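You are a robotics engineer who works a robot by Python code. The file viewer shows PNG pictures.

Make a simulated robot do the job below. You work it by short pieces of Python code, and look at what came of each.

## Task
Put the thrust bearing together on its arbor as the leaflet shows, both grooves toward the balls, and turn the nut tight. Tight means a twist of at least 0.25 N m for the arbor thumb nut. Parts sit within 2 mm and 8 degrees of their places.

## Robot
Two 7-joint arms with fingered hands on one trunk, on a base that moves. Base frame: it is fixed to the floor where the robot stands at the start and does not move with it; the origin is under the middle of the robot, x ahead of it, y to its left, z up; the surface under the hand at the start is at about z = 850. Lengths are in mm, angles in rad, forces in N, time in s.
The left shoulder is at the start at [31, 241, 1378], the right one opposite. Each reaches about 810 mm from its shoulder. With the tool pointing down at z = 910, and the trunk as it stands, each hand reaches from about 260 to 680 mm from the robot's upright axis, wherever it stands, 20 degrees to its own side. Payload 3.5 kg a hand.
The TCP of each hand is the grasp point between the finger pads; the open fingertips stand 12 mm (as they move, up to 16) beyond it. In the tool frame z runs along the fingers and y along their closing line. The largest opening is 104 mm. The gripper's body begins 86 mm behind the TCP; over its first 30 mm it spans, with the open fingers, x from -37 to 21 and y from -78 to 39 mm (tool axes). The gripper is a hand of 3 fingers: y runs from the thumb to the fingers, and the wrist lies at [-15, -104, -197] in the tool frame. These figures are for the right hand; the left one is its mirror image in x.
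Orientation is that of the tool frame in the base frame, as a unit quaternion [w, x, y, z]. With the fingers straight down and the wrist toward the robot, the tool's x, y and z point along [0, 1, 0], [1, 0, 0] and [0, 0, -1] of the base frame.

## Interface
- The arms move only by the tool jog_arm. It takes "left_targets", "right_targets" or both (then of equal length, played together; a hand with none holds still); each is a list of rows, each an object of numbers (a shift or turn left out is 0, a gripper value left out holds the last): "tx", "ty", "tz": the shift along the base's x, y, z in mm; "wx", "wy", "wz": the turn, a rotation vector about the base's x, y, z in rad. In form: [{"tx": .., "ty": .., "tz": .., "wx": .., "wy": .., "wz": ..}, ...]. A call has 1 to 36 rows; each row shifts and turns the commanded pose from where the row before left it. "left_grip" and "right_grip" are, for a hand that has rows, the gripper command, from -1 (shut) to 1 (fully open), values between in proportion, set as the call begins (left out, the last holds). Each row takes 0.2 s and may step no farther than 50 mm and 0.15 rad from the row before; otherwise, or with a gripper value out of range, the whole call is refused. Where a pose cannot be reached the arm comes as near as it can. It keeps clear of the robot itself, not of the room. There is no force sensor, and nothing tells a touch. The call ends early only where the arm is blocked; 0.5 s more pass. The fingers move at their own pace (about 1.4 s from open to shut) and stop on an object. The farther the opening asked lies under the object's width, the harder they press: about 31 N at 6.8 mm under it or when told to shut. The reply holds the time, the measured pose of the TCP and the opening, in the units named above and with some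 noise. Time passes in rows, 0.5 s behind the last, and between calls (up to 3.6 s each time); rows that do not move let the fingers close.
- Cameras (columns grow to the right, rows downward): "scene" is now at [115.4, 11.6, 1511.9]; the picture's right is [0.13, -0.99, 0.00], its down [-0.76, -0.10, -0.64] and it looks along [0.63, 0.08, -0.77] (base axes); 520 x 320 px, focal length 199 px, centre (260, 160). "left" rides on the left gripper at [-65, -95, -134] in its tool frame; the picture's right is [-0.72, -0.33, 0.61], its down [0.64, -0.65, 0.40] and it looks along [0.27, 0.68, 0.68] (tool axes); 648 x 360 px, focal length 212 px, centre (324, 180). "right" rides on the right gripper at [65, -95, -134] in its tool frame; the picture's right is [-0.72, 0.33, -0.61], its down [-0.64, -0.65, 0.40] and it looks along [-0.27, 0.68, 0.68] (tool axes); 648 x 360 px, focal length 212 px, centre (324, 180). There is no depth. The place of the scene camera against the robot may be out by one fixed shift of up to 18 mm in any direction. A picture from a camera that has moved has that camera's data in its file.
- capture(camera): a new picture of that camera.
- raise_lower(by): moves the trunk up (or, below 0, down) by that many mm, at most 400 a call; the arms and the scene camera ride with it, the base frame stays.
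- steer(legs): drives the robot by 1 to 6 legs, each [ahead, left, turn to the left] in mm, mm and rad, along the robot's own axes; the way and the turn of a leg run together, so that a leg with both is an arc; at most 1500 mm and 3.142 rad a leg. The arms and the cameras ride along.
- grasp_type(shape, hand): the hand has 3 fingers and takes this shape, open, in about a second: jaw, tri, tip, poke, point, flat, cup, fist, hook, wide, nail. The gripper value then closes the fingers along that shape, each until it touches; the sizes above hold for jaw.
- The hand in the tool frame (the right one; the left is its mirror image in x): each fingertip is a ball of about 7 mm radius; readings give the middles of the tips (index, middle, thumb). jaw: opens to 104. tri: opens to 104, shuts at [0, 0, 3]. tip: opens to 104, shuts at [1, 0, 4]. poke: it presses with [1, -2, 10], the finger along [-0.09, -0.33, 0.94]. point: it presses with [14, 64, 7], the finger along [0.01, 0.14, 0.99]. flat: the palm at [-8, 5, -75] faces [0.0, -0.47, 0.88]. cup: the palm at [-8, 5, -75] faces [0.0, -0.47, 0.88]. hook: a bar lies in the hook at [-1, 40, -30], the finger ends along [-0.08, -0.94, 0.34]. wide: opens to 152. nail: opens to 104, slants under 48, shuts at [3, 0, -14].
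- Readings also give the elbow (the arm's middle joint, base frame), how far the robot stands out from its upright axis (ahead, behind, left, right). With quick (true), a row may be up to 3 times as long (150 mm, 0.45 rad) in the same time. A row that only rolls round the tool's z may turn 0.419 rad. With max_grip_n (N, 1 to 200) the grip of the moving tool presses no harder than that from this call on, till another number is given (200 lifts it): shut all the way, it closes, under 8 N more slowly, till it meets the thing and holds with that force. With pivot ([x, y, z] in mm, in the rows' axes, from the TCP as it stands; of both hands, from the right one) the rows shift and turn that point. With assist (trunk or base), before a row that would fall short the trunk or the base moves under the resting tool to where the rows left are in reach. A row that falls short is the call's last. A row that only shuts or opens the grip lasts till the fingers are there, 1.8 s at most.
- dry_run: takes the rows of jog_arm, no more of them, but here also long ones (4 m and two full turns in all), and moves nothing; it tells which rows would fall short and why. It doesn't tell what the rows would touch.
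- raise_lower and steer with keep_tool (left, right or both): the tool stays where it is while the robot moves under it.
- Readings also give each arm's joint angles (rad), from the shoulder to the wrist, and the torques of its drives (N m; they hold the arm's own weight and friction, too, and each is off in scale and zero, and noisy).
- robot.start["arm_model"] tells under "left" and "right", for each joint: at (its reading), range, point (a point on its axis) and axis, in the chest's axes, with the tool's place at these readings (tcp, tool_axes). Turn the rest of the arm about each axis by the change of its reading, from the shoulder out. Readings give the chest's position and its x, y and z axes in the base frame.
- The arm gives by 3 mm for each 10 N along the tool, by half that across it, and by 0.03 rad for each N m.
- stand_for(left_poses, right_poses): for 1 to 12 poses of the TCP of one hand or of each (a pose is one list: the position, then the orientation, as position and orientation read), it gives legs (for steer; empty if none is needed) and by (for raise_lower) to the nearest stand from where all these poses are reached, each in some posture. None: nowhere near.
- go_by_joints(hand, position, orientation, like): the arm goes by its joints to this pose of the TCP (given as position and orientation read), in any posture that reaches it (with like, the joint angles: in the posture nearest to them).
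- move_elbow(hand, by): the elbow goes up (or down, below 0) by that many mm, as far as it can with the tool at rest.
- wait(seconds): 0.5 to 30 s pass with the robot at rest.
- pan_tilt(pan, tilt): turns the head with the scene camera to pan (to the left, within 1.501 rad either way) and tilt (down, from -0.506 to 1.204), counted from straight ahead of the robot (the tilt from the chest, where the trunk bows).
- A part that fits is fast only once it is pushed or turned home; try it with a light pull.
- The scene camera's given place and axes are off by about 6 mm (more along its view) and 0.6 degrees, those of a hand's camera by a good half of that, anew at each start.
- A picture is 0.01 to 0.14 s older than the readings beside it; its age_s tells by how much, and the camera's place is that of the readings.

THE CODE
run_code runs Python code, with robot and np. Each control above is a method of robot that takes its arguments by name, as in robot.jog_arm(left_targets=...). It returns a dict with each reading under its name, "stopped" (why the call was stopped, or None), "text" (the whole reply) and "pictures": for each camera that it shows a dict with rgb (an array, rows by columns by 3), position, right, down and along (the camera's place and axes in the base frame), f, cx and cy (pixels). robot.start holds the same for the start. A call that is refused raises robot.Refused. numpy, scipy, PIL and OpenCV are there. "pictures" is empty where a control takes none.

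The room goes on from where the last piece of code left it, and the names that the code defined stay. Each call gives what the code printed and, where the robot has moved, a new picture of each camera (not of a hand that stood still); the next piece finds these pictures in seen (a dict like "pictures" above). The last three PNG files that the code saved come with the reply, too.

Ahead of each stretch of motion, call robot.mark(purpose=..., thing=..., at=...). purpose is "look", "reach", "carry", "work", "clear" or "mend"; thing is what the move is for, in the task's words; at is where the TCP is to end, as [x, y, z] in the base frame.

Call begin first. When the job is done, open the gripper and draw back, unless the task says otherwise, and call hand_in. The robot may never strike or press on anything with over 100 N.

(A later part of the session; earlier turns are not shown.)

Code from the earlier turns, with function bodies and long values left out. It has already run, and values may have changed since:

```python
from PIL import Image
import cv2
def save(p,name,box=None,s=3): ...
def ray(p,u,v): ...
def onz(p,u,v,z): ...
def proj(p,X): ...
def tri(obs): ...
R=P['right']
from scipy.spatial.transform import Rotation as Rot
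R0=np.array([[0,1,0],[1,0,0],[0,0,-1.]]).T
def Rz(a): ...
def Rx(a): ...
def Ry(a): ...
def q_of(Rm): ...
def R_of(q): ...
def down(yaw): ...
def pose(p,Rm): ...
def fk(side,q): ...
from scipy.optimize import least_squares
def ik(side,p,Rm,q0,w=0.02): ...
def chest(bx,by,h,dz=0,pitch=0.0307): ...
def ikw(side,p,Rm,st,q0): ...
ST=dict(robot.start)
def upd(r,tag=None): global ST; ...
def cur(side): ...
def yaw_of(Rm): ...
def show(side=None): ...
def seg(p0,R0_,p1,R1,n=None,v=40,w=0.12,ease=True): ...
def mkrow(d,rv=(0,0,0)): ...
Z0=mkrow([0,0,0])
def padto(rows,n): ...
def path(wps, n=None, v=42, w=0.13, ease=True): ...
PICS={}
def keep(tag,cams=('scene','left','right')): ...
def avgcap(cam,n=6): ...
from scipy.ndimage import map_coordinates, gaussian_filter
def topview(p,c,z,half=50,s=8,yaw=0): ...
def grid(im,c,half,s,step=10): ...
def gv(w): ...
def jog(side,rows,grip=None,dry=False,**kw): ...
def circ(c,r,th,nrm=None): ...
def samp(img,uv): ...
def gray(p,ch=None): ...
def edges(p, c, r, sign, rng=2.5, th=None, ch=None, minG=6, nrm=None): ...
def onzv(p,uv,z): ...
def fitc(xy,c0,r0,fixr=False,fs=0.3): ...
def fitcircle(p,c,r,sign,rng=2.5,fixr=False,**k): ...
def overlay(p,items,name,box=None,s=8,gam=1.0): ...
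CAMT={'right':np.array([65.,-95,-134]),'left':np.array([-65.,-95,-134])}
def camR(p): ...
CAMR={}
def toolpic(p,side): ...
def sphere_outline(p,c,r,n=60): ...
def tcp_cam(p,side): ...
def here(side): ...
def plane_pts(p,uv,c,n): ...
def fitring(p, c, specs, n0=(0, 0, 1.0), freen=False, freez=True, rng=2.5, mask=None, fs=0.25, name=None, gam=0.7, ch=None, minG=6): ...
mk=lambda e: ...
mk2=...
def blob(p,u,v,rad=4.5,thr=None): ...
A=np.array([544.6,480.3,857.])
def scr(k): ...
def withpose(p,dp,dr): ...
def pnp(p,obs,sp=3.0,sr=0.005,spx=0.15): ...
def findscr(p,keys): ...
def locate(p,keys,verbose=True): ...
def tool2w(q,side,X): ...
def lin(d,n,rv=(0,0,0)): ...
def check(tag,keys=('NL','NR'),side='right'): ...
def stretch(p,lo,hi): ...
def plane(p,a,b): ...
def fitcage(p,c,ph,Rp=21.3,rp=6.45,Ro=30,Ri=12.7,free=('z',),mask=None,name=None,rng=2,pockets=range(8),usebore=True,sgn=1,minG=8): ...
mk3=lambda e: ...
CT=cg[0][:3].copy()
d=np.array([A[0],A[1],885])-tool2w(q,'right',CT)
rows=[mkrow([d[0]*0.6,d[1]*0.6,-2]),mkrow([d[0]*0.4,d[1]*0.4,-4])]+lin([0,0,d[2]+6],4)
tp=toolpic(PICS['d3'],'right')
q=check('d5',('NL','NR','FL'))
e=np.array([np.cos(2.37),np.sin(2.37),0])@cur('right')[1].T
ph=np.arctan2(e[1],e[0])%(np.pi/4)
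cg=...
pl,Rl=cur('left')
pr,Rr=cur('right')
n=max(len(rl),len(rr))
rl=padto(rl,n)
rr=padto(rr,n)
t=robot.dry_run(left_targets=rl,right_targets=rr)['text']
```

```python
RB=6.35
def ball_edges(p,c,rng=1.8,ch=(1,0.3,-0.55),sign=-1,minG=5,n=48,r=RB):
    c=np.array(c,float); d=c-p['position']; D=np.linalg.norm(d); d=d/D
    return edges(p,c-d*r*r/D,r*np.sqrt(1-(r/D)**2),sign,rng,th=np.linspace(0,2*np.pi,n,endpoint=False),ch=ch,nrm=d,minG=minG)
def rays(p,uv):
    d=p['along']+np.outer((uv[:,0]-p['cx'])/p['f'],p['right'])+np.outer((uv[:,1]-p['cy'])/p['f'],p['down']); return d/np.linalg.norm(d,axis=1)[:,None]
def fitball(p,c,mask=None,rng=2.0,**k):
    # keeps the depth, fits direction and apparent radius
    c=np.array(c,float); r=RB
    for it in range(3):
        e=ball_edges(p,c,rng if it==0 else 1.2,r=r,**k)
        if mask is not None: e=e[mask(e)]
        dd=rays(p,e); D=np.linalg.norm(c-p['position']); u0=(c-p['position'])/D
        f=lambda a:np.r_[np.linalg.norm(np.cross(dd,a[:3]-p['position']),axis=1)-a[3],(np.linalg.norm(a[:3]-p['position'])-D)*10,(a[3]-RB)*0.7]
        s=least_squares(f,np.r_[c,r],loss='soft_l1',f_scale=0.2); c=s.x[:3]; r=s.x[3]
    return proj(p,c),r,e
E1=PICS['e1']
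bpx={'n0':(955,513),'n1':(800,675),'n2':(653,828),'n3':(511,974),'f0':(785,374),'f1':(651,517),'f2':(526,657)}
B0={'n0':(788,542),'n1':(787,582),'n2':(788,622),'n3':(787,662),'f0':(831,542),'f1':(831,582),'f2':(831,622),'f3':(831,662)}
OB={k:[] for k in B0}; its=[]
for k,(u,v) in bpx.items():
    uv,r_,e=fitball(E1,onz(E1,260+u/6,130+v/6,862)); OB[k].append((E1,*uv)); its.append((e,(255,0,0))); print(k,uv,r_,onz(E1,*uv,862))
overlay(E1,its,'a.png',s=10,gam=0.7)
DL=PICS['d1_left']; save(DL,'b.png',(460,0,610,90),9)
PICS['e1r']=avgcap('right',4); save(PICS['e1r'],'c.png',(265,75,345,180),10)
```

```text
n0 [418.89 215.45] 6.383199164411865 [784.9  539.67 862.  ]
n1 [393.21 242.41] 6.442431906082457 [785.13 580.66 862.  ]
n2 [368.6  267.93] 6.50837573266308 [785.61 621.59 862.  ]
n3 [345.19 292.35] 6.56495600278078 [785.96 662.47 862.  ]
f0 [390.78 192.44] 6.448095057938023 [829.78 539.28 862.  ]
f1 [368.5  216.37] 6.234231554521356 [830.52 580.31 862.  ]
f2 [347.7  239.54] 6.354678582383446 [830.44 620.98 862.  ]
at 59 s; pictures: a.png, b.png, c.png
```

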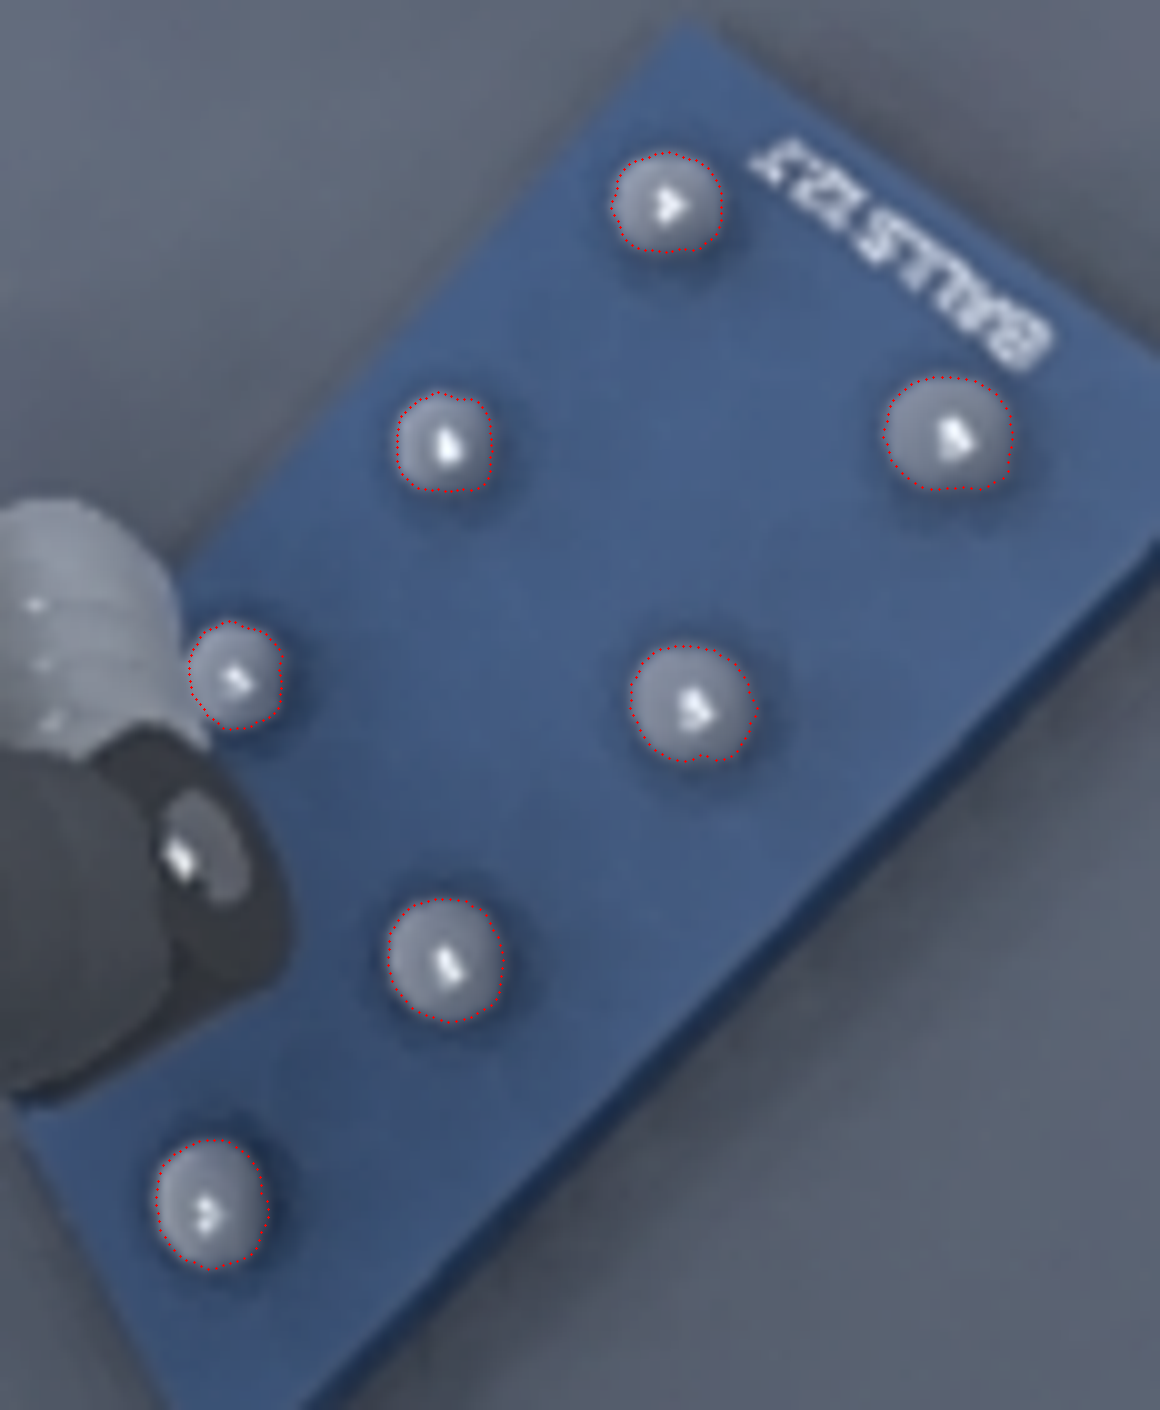

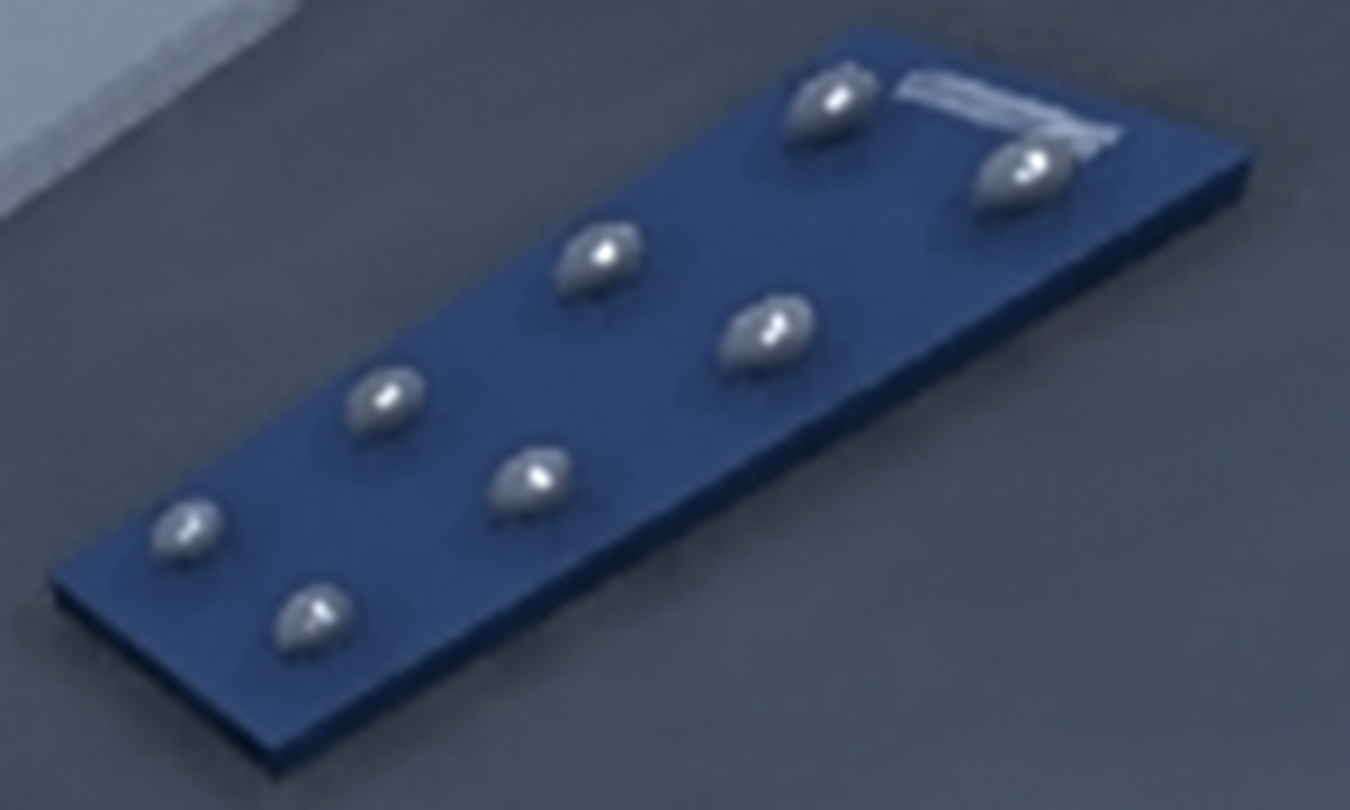

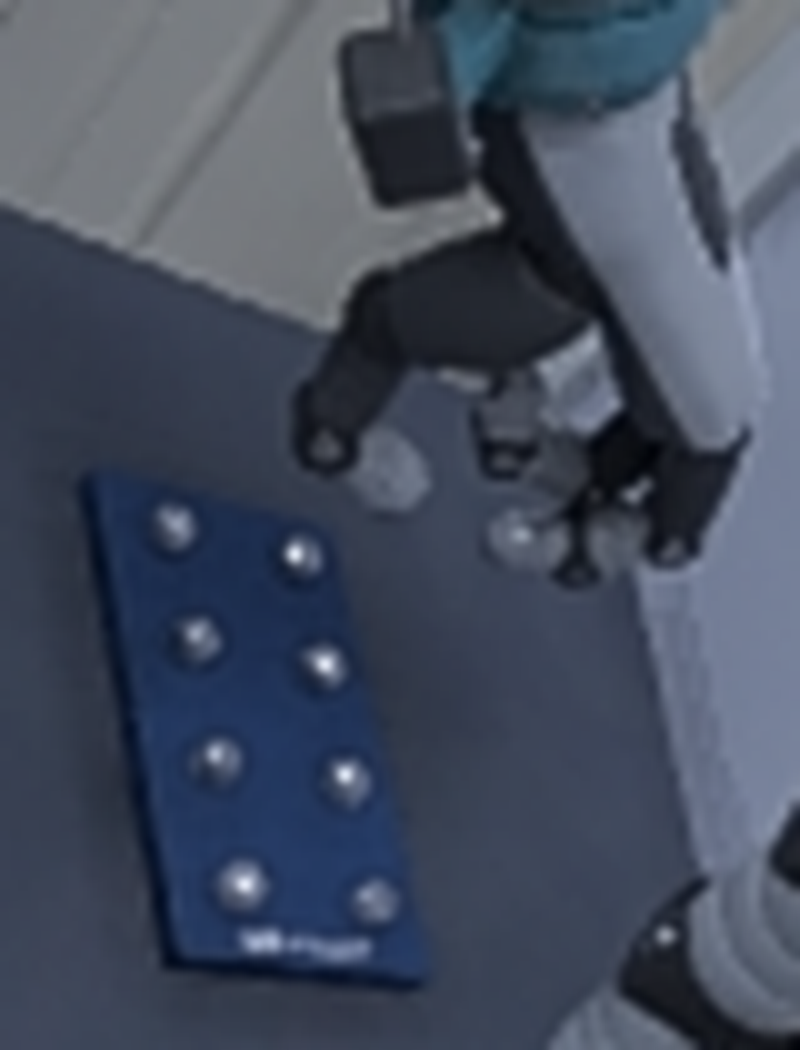

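```python
E1r=PICS['e1r']
dl={'n0':(1022,175),'n1':(767,337),'n2':(530,484),'n3':(313,619),'f0':(831,105),'f1':(598,261),'f2':(386,401),'f3':(188,530)}
er={'n0':(243,885),'n1':(217,761),'n2':(195,640),'n3':(174,527),'f0':(375,900),'f1':(346,780),'f2':(323,666),'f3':(300,555)}
for k in B0:
    OB[k]=OB[k][:1] if k!='f3' else []
    uv,r_,e=fitball(DL,onz(DL,460+dl[k][0]/9,dl[k][1]/9,862),rng=1.2); OB[k].append((DL,*uv))
    o3=(E1r,265+er[k][0]/10,75+er[k][1]/10)
    print(k,tri(OB[k]) if len(OB[k])>1 else '', '|',tri(OB[k]+[o3]))
cor={'nr':((1143,513),(1250,152)),'fr':((797,263),(866,18)),'nl':((518,1145),(273,750))}
for k,(a,b) in cor.items(): print(k,tri([(E1,260+a[0]/6,130+a[1]/6),(DL,460+b[0]/9,b[1]/9)]))
print('label',tri([(E1,260+1008/6,130+463/6),(DL,460+1113/9,135/9)]),tri([(E1,260+848/6,130+345/6),(DL,460+908/9,85/9)]))
tp=toolpic(E1,'left')
its=[(sphere_outline(tp,c,7),(255,0,0)) for c in ([-2,18.6,-14.2],[-2.3,-18.8,-15])]
overlay(tp,its,'a.png',box=(265,160,365,295),s=9,gam=0.6);
```

```text
n0 (array([781.85, 539.59, 868.07]), [array([0.5, 0.1]), array([-0.3, -0.1])]) | (array([781.97, 539.34, 867.32]), [array([0.8, 0.1]), array([-0.3,  0.2]), array([ 0.2, -0.1])])
n1 (array([782.36, 579.63, 867.42]), [array([0.5, 0.1]), array([-0.3, -0.1])]) | (array([782.59, 579.31, 866.25]), [array([ 0.9, -0. ]), array([-0.2,  0.3]), array([ 0.3, -0.2])])
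n2 (array([782.86, 619.61, 867.65]), [array([0.3, 0.1]), array([-0.2, -0.1])]) | (array([783.13, 619.32, 866.44]), [array([ 0.8, -0.1]), array([-0.1,  0.3]), array([ 0.3, -0.2])])
n3 (array([783.3 , 659.64, 867.19]), [array([0.4, 0.2]), array([-0.2, -0.1])]) | (array([783.87, 659.29, 865.75]), [array([ 1. , -0.4]), array([-0.1,  0.2]), array([ 0.2, -0.3])])
f0 (array([825.92, 539.28, 867.55]), [array([0.4, 0.1]), array([-0.2, -0.1])]) | (array([825.72, 539.27, 867.33]), [array([0.5, 0.2]), array([-0.1,  0.1]), array([ 0.2, -0. ])])
f1 (array([826.93, 579.33, 866.42]), [array([0.6, 0.2]), array([-0.4, -0.2])]) | (array([826.36, 579.42, 866.25]), [array([0.9, 0.6]), array([-0.2,  0. ]), array([ 0.4, -0. ])])
f2 (array([826.92, 619.21, 866.73]), [array([0.4, 0.2]), array([-0.2, -0.1])]) | (array([826.94, 619.09, 866.08]), [array([0.7, 0.2]), array([-0.2,  0.1]), array([ 0.2, -0.1])])
f3  | (array([827.16, 658.74, 865.99]), [array([0.2, 0.2]), array([ 0.1, -0. ])])
nr (array([762.58, 519.87, 860.07]), [array([ 0., -0.]), array([ 0., -0.])])
fr (array([845.51, 519.16, 862.14]), [array([0.1, 0. ]), array([-0., -0.])])
nl (array([763.75, 679.59, 860.37]), [array([0.3, 0.2]), array([-0.2, -0.1])])
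label (array([782.64, 526.17, 862.51]), [array([1.2, 0.2]), array([-0.8, -0.1])]) (array([824.54, 526.54, 860.18]), [array([0.1, 0. ]), array([-0., -0.])])
at 59 s; pictures: a.png
```

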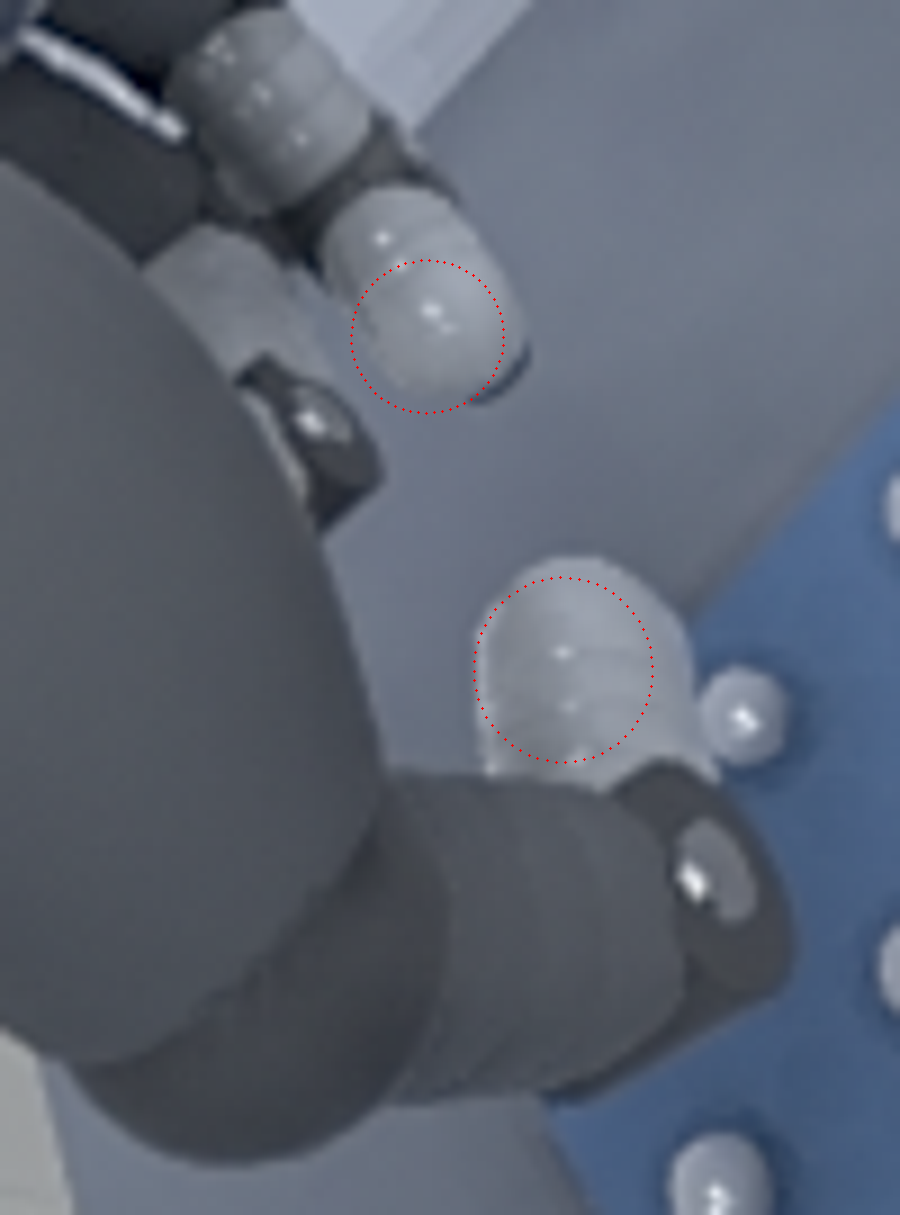

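```python
def onx(p,u,v,x):
    o,d=ray(p,u,v); return o+d*(x-o[0])/d[0]
for x in(-9,-11,-13): print(onx(tp,344.4,256.4,x))
pl,Rl=tcp_cam(E1,'left')
for n,uv in dict(thumbIP=(325,445),thumbtip=(395,478),indextip=(517,540),DIP=(577,570),PIP=(675,548)).items():
    o,d=ray(E1r,265+uv[0]/10,75+uv[1]/10); o=Rl.T@(o-pl); d=Rl.T@d
    x=-2 if 'tip' in n else -10
    print(n,o+d*(x-o[0])/d[0])
print(Rl.T@(tri([(E1,344.4,256.4),(E1r,297.5,119.5)])[0]-pl))
```

```text
[ -9.   -40.75 -18.31]
[-11.   -42.68 -22.44]
[-13.   -44.62 -26.57]
thumbIP [-10.   -43.72 -18.91]
thumbtip [ -2.   -19.15 -11.27]
indextip [-2.   19.05 -9.15]
DIP [-10.    32.74 -15.48]
PIP [-10.    48.55 -35.58]
[ -8.68 -41.76 -17.84]
at 59 s; pictures: none, as the robot has not moved
```

```python
BALL={}
for i in range(4):
    BALL['n%d'%i]=np.array([782.4+0.4*i,539.5+40*i,866.7]); BALL['f%d'%i]=np.array([826.4+0.4*i,539.2+40*i,866.7])
r=upd(robot.grasp_type(shape='tip',hand='left')); print(ST['left_shape'],ST['left_fingertips'],ST['left_grip_width'])
pl,Rl=here('left')
YT=-0.3
tg=BALL['n0']+[0,0,36]
rows=path([(pl,Rl),(tg+[2,12,30],down(YT)),(tg,down(YT))],n=8)
t=jog('left',rows,dry=True)
if 'every row' in t:
    r=jog('left',rows,grip=gv(22)); show('left'); print(ST['left_fingertips'])
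    PICS['e2']=avgcap('left',4); tp=toolpic(PICS['e2'],'left')
    its=[(sphere_outline(tp,c,7),(255,0,0)) for c in (ST['left_fingertips'][0],ST['left_fingertips'][2])]
    overlay(tp,its,'a.png',box=(285,160,405,295),s=9,gam=0.7)
    save(avgcap('right',4),'b.png',(265,90,345,190),10)
```

```text
tip [[0.7, 58.7, 2.4], [9.0, -4.0, -47.2], [-0.6, -57.8, 1.4]] 97.7
every row is in reach
left [780.7 538.5 902.1] yaw -0.301 z [-0.006, 0.001, -1.0] w 23.1 q [0.541, 0.206, -0.646, 1.248, 0.229, -0.96, 0.379] el [449.3, 732.7, 1126.6]
t 62.0 base [228.8, 466.5, -0.098] chest [239.3, 465.8, 1377.2]
[[-0.7, 15.9, 4.2], [9.0, -4.0, -47.2], [0.0, -18.6, 2.4]]
at 62 s; pictures: scene, left, a.png, b.png
```

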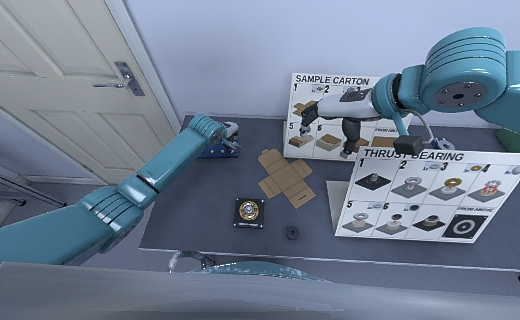

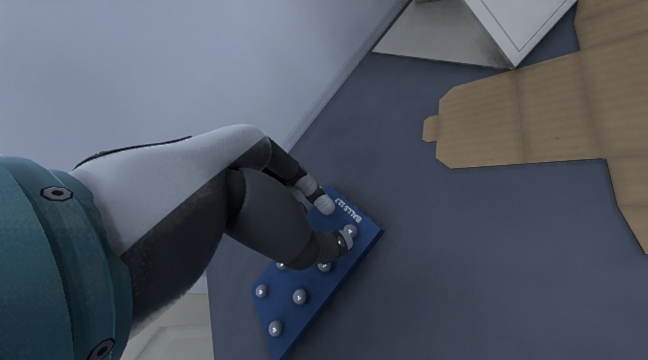

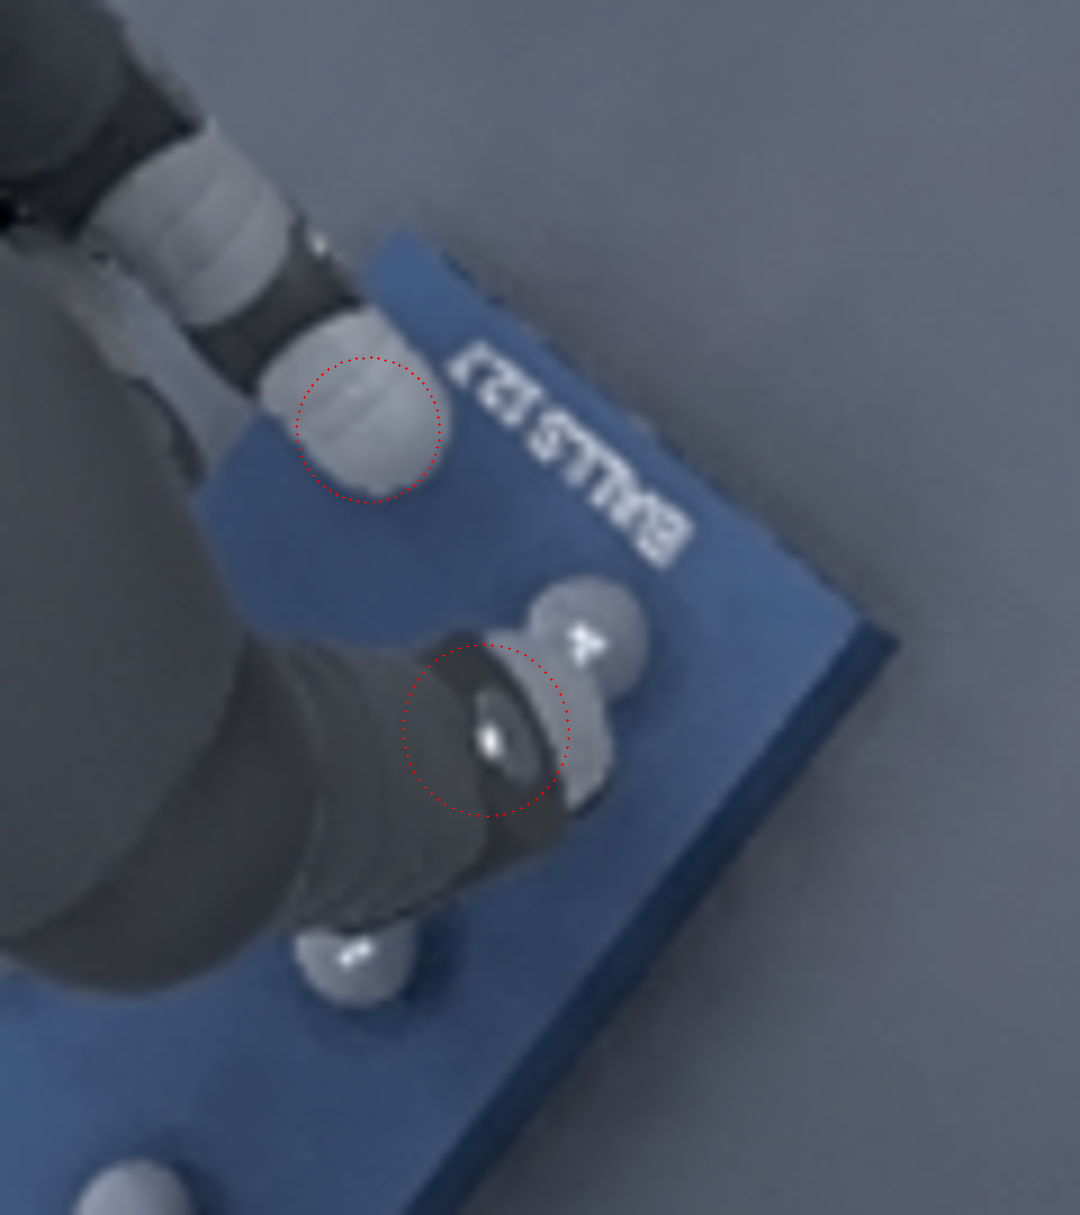

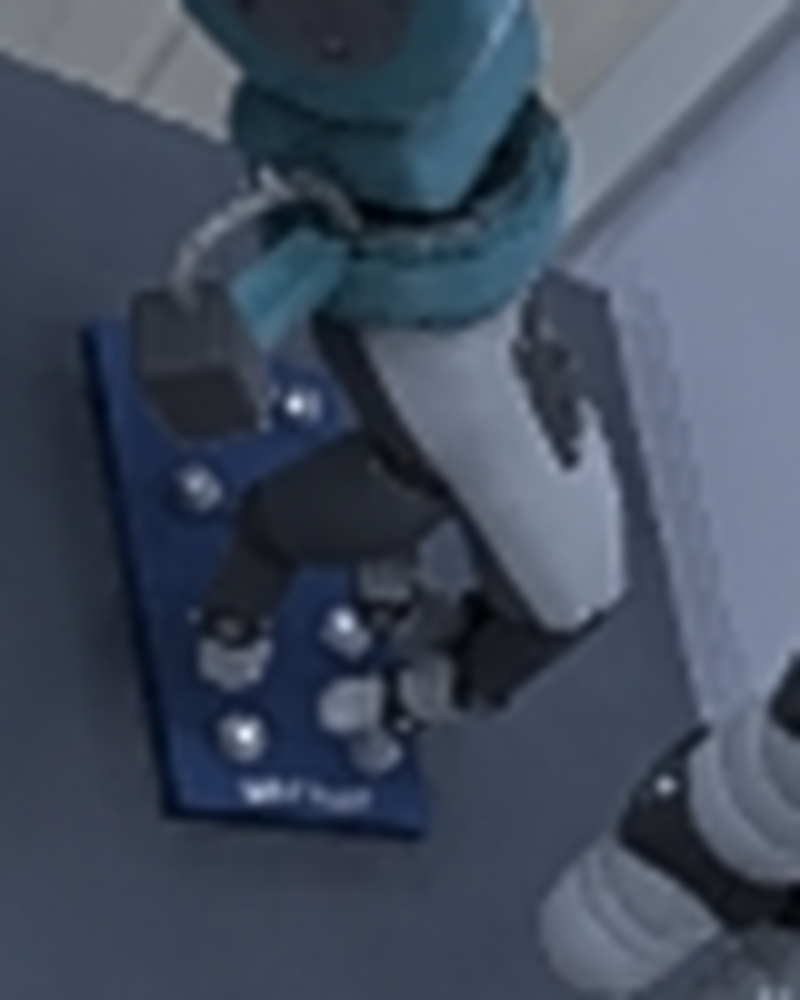

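```python
Lm=np.mean([PICS[t]['rgb'] for t in('p2_left','b1_left','d1_left')],0)
Rm_=np.mean([PICS['p2_right']['rgb'],PICS['p1_right']['rgb'].astype(float),R['rgb'].astype(float)],0)[:,::-1]
def enh(a,box,s,g=0.6): 
    im=Image.fromarray((255*(a/255).clip(0,1)**g).astype(np.uint8)).crop(box); return np.array(im.resize((im.width*s,im.height*s),Image.BICUBIC))
box=(200,115,400,325)
a=enh(PICS['b1_left']['rgb'],box,5); b=enh(PICS['p2_right']['rgb'][:,::-1],box,5)
Image.fromarray(np.hstack([a,b])).save('a.png')
def gm(a):
    g=np.log(a.mean(2)+15); gx=cv2.Sobel(g,cv2.CV_64F,1,0);gy=cv2.Sobel(g,cv2.CV_64F,0,1); return np.hypot(gx,gy)
GL=np.median([gm(PICS[t]['rgb']) for t in('p2_left','b1_left','d1_left')],0)
GR=np.median([gm(x[:,::-1].astype(float)) for x in(PICS['p2_right']['rgb'],PICS['p1_right']['rgb'],R['rgb'])],0)
ov=np.stack([GL,GR,GR],-1)*160
Image.fromarray(enh(ov.clip(0,255),(60,110,400,360),4,1.0)).save('b.png')
```

```text
at 62 s; pictures: a.png, b.png
```

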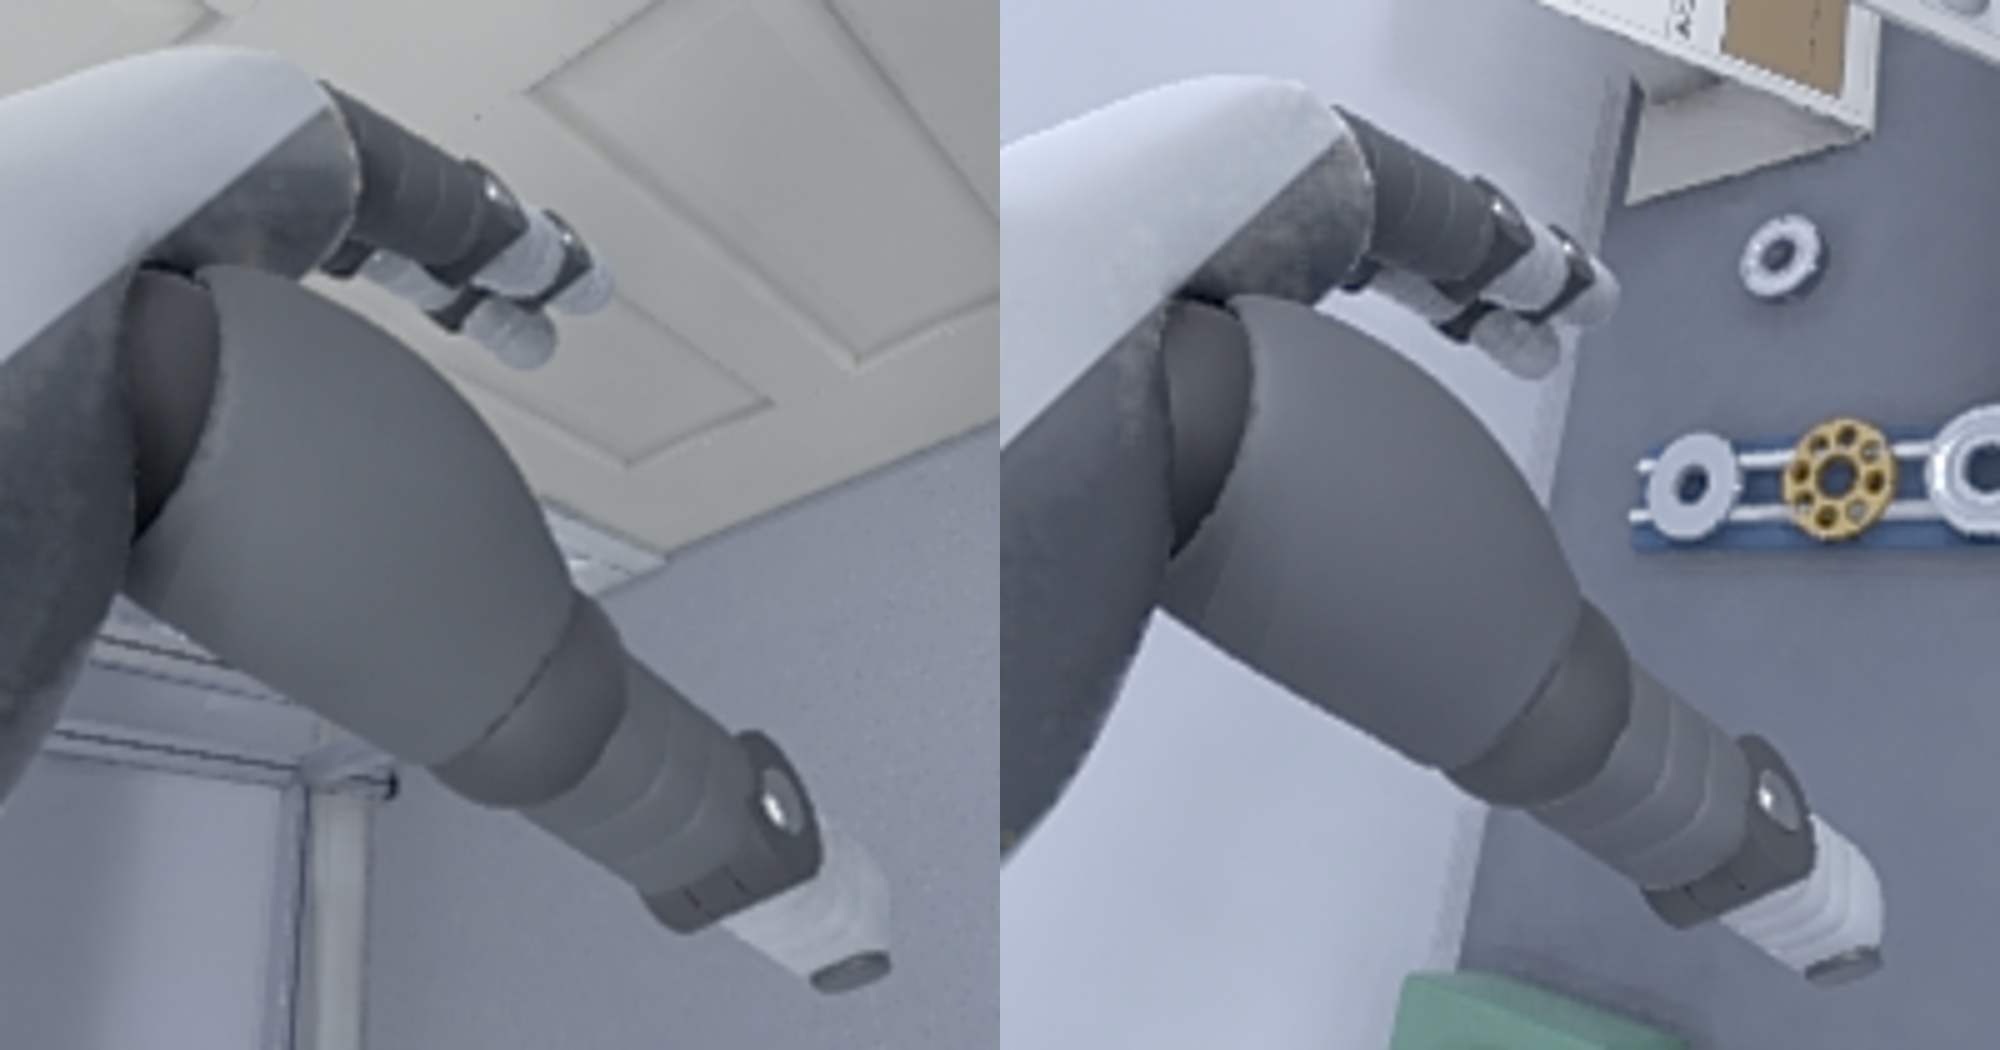

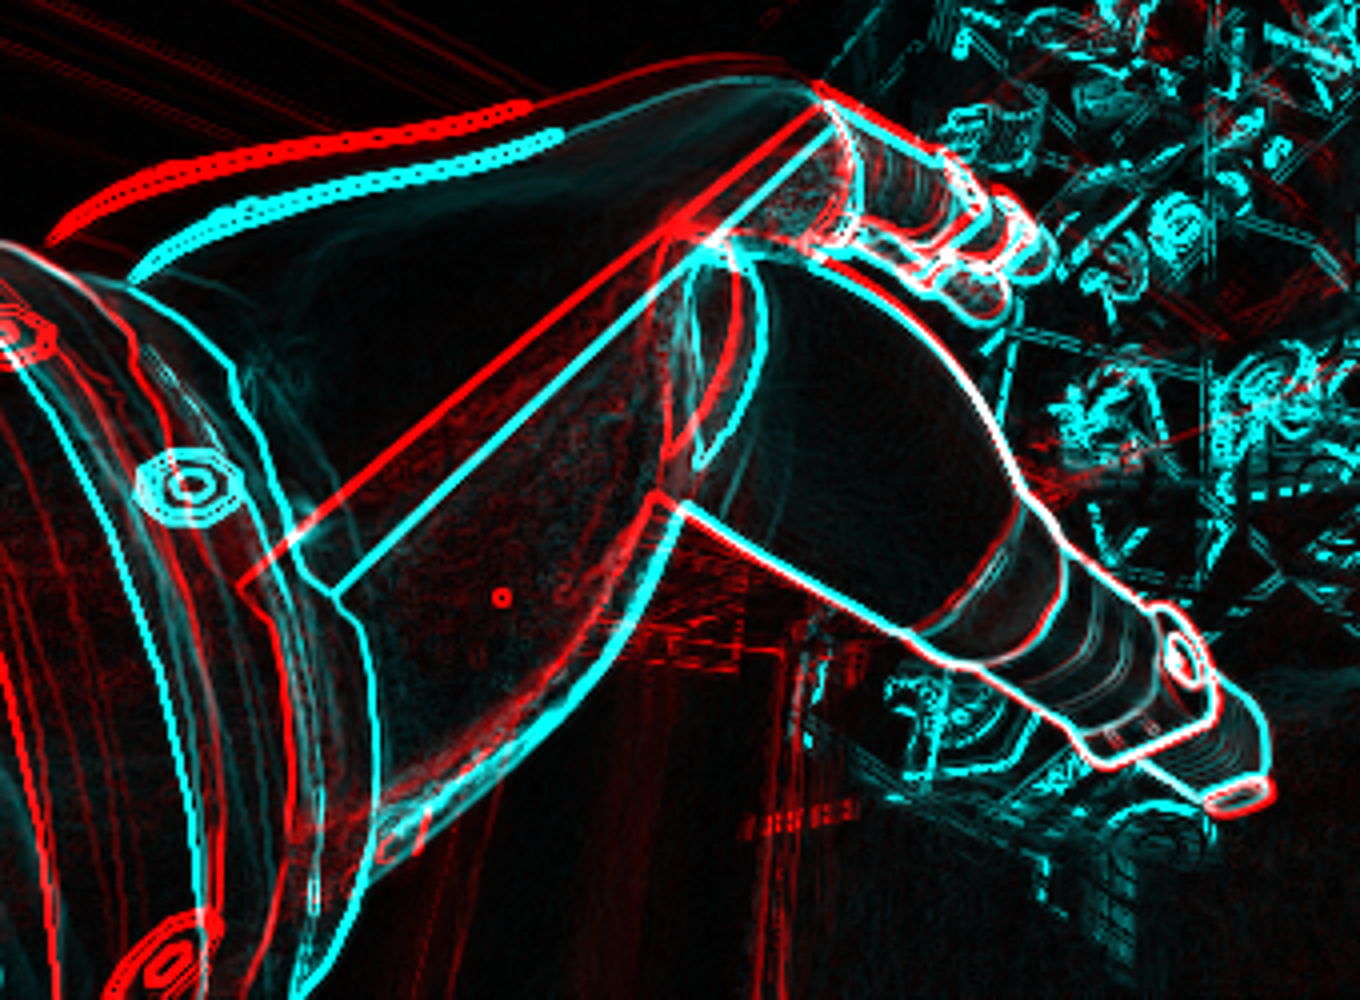

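```python
# mirrored right camera, in the left tool frame
Mx=np.diag([-1.,1,1])
MR=dict(position=Mx@CAMT['right'],right=-Mx@CAMR['right'][:,0],down=Mx@CAMR['right'][:,1],along=Mx@CAMR['right'][:,2],f=212.2,cx=324.,cy=180.)
# nominal axes: mean of both
nom=(np.array([MR['right'],MR['down'],MR['along']]).T+CAMR['left'])/2
U_,_,Vt=np.linalg.svd(nom); nom=U_@Vt; print(np.round(nom.T,4).tolist())
MR['right'],MR['down'],MR['along']=nom.T
GLs=gaussian_filter(GL,0.6); GRs=gaussian_filter(GR,0.6)
def match(u,v,h,guess,sc=1.04):
    yy,xx=np.mgrid[-h:h+0.1:0.5,-h:h+0.1:0.5]
    a=samp(GRs,np.stack([u+xx,v+yy],-1)); a=np.sqrt(a.clip(0)); a=(a-a.mean())/a.std()
    best=[]
    for du in np.arange(-2.5,2.51,0.1)+guess[0]:
        for dv in np.arange(-2.5,2.51,0.1)+guess[1]:
            b=map_coordinates(GLs,[v+dv+sc*yy-0.5,u+du+sc*xx-0.5],order=1); b=np.sqrt(b.clip(0)); best.append(((a*(b-b.mean())).mean()/b.std(),du,dv))
    return max(best)
FE=[('pin',355.6,275.2,9,(0.8,0),-9,1.04),('nail',368,306,8,(1.4,1.4),0,1.04),('ipback',336,297,7,(0.5,1.2),2,1.04),('mcp',318,238,9,(0,-1),2,1.05),('idxDIP',314,168,8,(-1.3,-2.5),-11,1.025),('idxPIP',299,160,8,(-1.5,-3),-12,1.03),('midtip',303,184,8,(-1,-2),8,1.025),('palmc',268,138,8,(-2.8,-4.8),-17,1.035),('notch',232,234,9,(-7,-3),-5,1.06),('base',243,176,9,(-6.5,-6),-15,1.06)]
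FM=[]
for n,u,v,h,g,x,sc in FE:
    m=match(u,v,h,g,sc); X=onx(MR,u,v,x); FM.append((X,np.array([u+m[1],v+m[2]]))); print(n,np.round(m,2),X,round((X-MR['position'])@MR['along']))
q_,x_,res=pnp(MR,FM,sp=5,sr=0.007,spx=0.3); print(x_[:3],np.round(x_[3:],4).tolist(),res); print('along',x_[:3]@nom)
```

```text
[[-0.7199, -0.3274, 0.612], [0.6408, -0.6523, 0.4048], [0.2667, 0.6836, 0.6794]]
pin [0.87 1.   0.7 ] [ -9.   -52.13 -14.7 ] 125
nail [0.85 1.1  1.2 ] [  0.   -65.19   2.65] 131
ipback [0.77 0.2  0.7 ] [  2.   -59.68 -25.6 ] 116
mcp [ 0.87 -1.1  -2.1 ] [  2.   -20.41 -21.98] 145
idxDIP [ 0.96 -1.1  -2.8 ] [-11.    55.31  -5.79] 204
idxPIP [ 0.96 -1.7  -3.4 ] [-12.    47.67 -30.37] 182
midtip [ 0.92 -1.1  -2.3 ] [ 8.   51.76 -3.33] 209
palmc [ 0.95 -3.8  -5.6 ] [-17.    35.84 -70.29] 146
notch [ 0.88 -7.5  -2.8 ] [ -5.   -41.66 -92.18] 81
base [ 0.96 -6.6  -6.  ] [-15.   -17.47 -92.62] 94
[3.04 2.11 4.91] [0.0027, -0.0003, 0.0035] [-0.19 -0.84  0.3  -0.03 -0.19  0.35  0.13  0.64 -0.07 -0.17 -0.03 -0.17 -0.32 -0.13  0.48  0.25 -0.4   0.05  0.35 -0.04]
along [0.12 2.55 5.59]
at 62 s; pictures: none, as the robot has not moved
```

```python
NOMR={'left':nom.copy(),'right':np.array([-Mx@nom[:,0],Mx@nom[:,1],Mx@nom[:,2]]).T}
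NOMT={k:v.copy() for k,v in CAMT.items()}
CAL={'left':(NOMT['left']+x_[:3]+[0.5,-0.1,0],Rot.from_rotvec(x_[3:]).as_matrix()@nom),'right':(NOMT['right'].copy(),NOMR['right'].copy())}
def tcp_raw(p,side):
    Rm=camR(p)@NOMR[side].T; U,_,Vt=np.linalg.svd(Rm); Rm=U@Vt
    return p['position']-Rm@NOMT[side],Rm
def fix(p,side):
    t,Rm=tcp_raw(p,side); q=dict(p); q['position']=t+Rm@CAL[side][0]; q['right'],q['down'],q['along']=(Rm@CAL[side][1]).T; return q
def tpic(p,side):
    q=dict(p); q['position']=CAL[side][0].copy(); q['right'],q['down'],q['along']=CAL[side][1].T; return q
def tcp_of(q,side):
    Rm=camR(q)@CAL[side][1].T; return q['position']-Rm@CAL[side][0],Rm
E2=fix(PICS['e2'],'left'); E1f=fix(E1,'left'); DLf=fix(DL,'left')
for k in B0:
    ob=[(E1f if o[0] is E1 else DLf,o[1],o[2]) for o in OB[k]]+[(E1r,265+er[k][0]/10,75+er[k][1]/10)]
    X,res=tri(ob); print(k,X,res)
for k,(a,b) in cor.items(): print(k,tri([(E1f,260+a[0]/6,130+a[1]/6),(DLf,460+b[0]/9,b[1]/9)]))
tp=tpic(PICS['e2'],'left')
its=[(sphere_outline(tp,c,7),(255,0,0)) for c in ([-0.7,16.4,4],[-0.3,-18.6,2.6])]
a=overlay(tp,its,None,box=(305,180,375,260),s=10,gam=0.7)
tp=tpic(E1,'left')
its=[(sphere_outline(tp,c,7),(255,0,0)) for c in ([-2,18.6,-14.2],[-2.3,-18.8,-15])]
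b=overlay(tp,its,None,box=(290,175,360,255),s=10,gam=0.7)
Image.fromarray(np.hstack([a,b])).save('a.png')
```

```text
n0 [783.48 541.68 862.27] [array([1.5, 0. ]), array([-1.6, -0.5]), array([-0.4,  0. ])]
n1 [784.04 581.75 861.43] [array([1.5, 0.2]), array([-1.3, -0.4]), array([-0.3, -0. ])]
n2 [784.56 621.82 861.79] [array([1.3, 0.3]), array([-1. , -0.5]), array([-0.2, -0. ])]
n3 [785.32 661.82 861.18] [array([1.4, 0.2]), array([-1. , -0.6]), array([-0.3, -0.1])]
f0 [827.23 541.45 862.4 ] [array([1. , 0.1]), array([-1.2, -0.7]), array([-0.5,  0.1])]
f1 [827.77 581.69 861.55] [array([1.3, 0.6]), array([-1.1, -0.8]), array([-0.2,  0.1])]
f2 [828.31 621.39 861.53] [array([1. , 0.4]), array([-1. , -0.7]), array([-0.3,  0.1])]
f3 [828.14 661.13 861.61] [array([-0.5, -0.6]), array([-0.5,  0.2])]
nr (array([763.85, 521.87, 853.51]), [array([1.6, 0.2]), array([-1.2,  0. ])])
fr (array([846.22, 521.27, 856.5 ]), [array([1.1, 0.3]), array([-0.8, -0.3])])
nl (array([765.29, 682.06, 854.42]), [array([1.5, 0.8]), array([-0.9, -0.4])])
at 62 s; pictures: a.png
```

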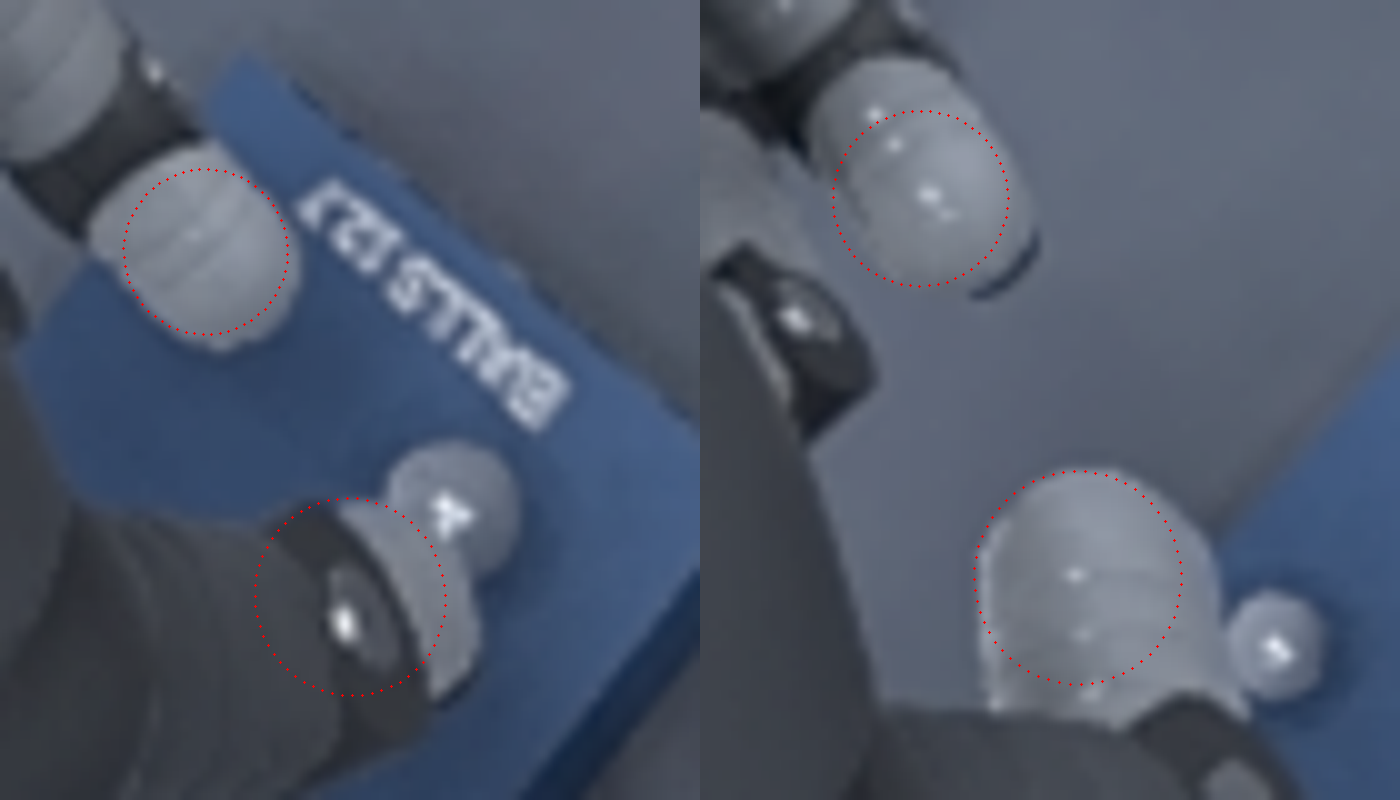

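```python
np.set_printoptions(precision=2)
keys=[k for k in B0 if k!='f3']
G={k:np.array([0 if k[0]=='n' else 44.,40.*int(k[1])]) for k in B0}
for z in (860,862,864):
    Xs=np.array([onz(E1f,OB[k][0][1],OB[k][0][2],z) for k in keys]); Gs=np.array([G[k] for k in keys])
    Aff=np.linalg.lstsq(np.c_[Gs,np.ones(len(Gs))],Xs[:,:2],rcond=None)[0]; print(z,np.round(Aff.T,4).tolist(),np.abs(np.c_[Gs,np.ones(len(Gs))]@Aff-Xs[:,:2]).max())
```

```text
860 [[1.0079, 0.0125, 785.5736], [-0.0141, 1.009, 542.6503]] 0.27162158934982017
862 [[0.9993, 0.0123, 784.7276], [-0.014, 1.0003, 542.7074]] 0.2692902931437402
864 [[0.9906, 0.0122, 783.8815], [-0.0139, 0.9917, 542.7644]] 0.26695899693743286
at 62 s; pictures: none, as the robot has not moved
```

```python
for k in B0:
    BALL[k]=np.r_[np.array([784.8,542.7])+Rz(-0.013)[:2,:2]@G[k],861.9]
def ballobs(q,ks,masks={},name=None):
    obs=[];its=[]
    for k in ks:
        uv,r_,e=fitball(q,BALL[k],mask=masks.get(k),rng=2.5); obs.append((BALL[k],uv)); its.append((e,(255,0,0)))
    if name: overlay(q,its,name,s=8,gam=0.7)
    return obs
def locT(q,ks,masks={},name=None):
    obs=ballobs(q,ks,masks,name); q2,x,res=pnp(q,obs,sp=2.0,sr=0.005,spx=0.2); print('pnp dp',x[:3],'dr',np.round(x[3:],4).tolist(),'res',res); return q2
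q=locT(E2,['n0','n1','n2','n3','f3'],{'n0':lambda e:e[:,0]-e[:,1]>116,'n1':lambda e:e[:,1]>264},'a.png')
pc,Rc=tcp_of(q,'left'); print(pc,yaw_of(Rc),Rc[:,2]); print('ball in tool',Rc.T@(BALL['n0']-pc))
```

```text
pnp dp [-0.49 -0.05  0.47] dr [-0.0011, 0.0014, 0.0018] res [ 0.01  0.03  0.02 -0.15 -0.11  0.1   0.03  0.02  0.06 -0.01]
[780.49 539.67 902.59] -0.29937713659712684 [-0. -0. -1.]
ball in tool [ 4.27  3.4  40.66]
at 62 s; pictures: a.png
```

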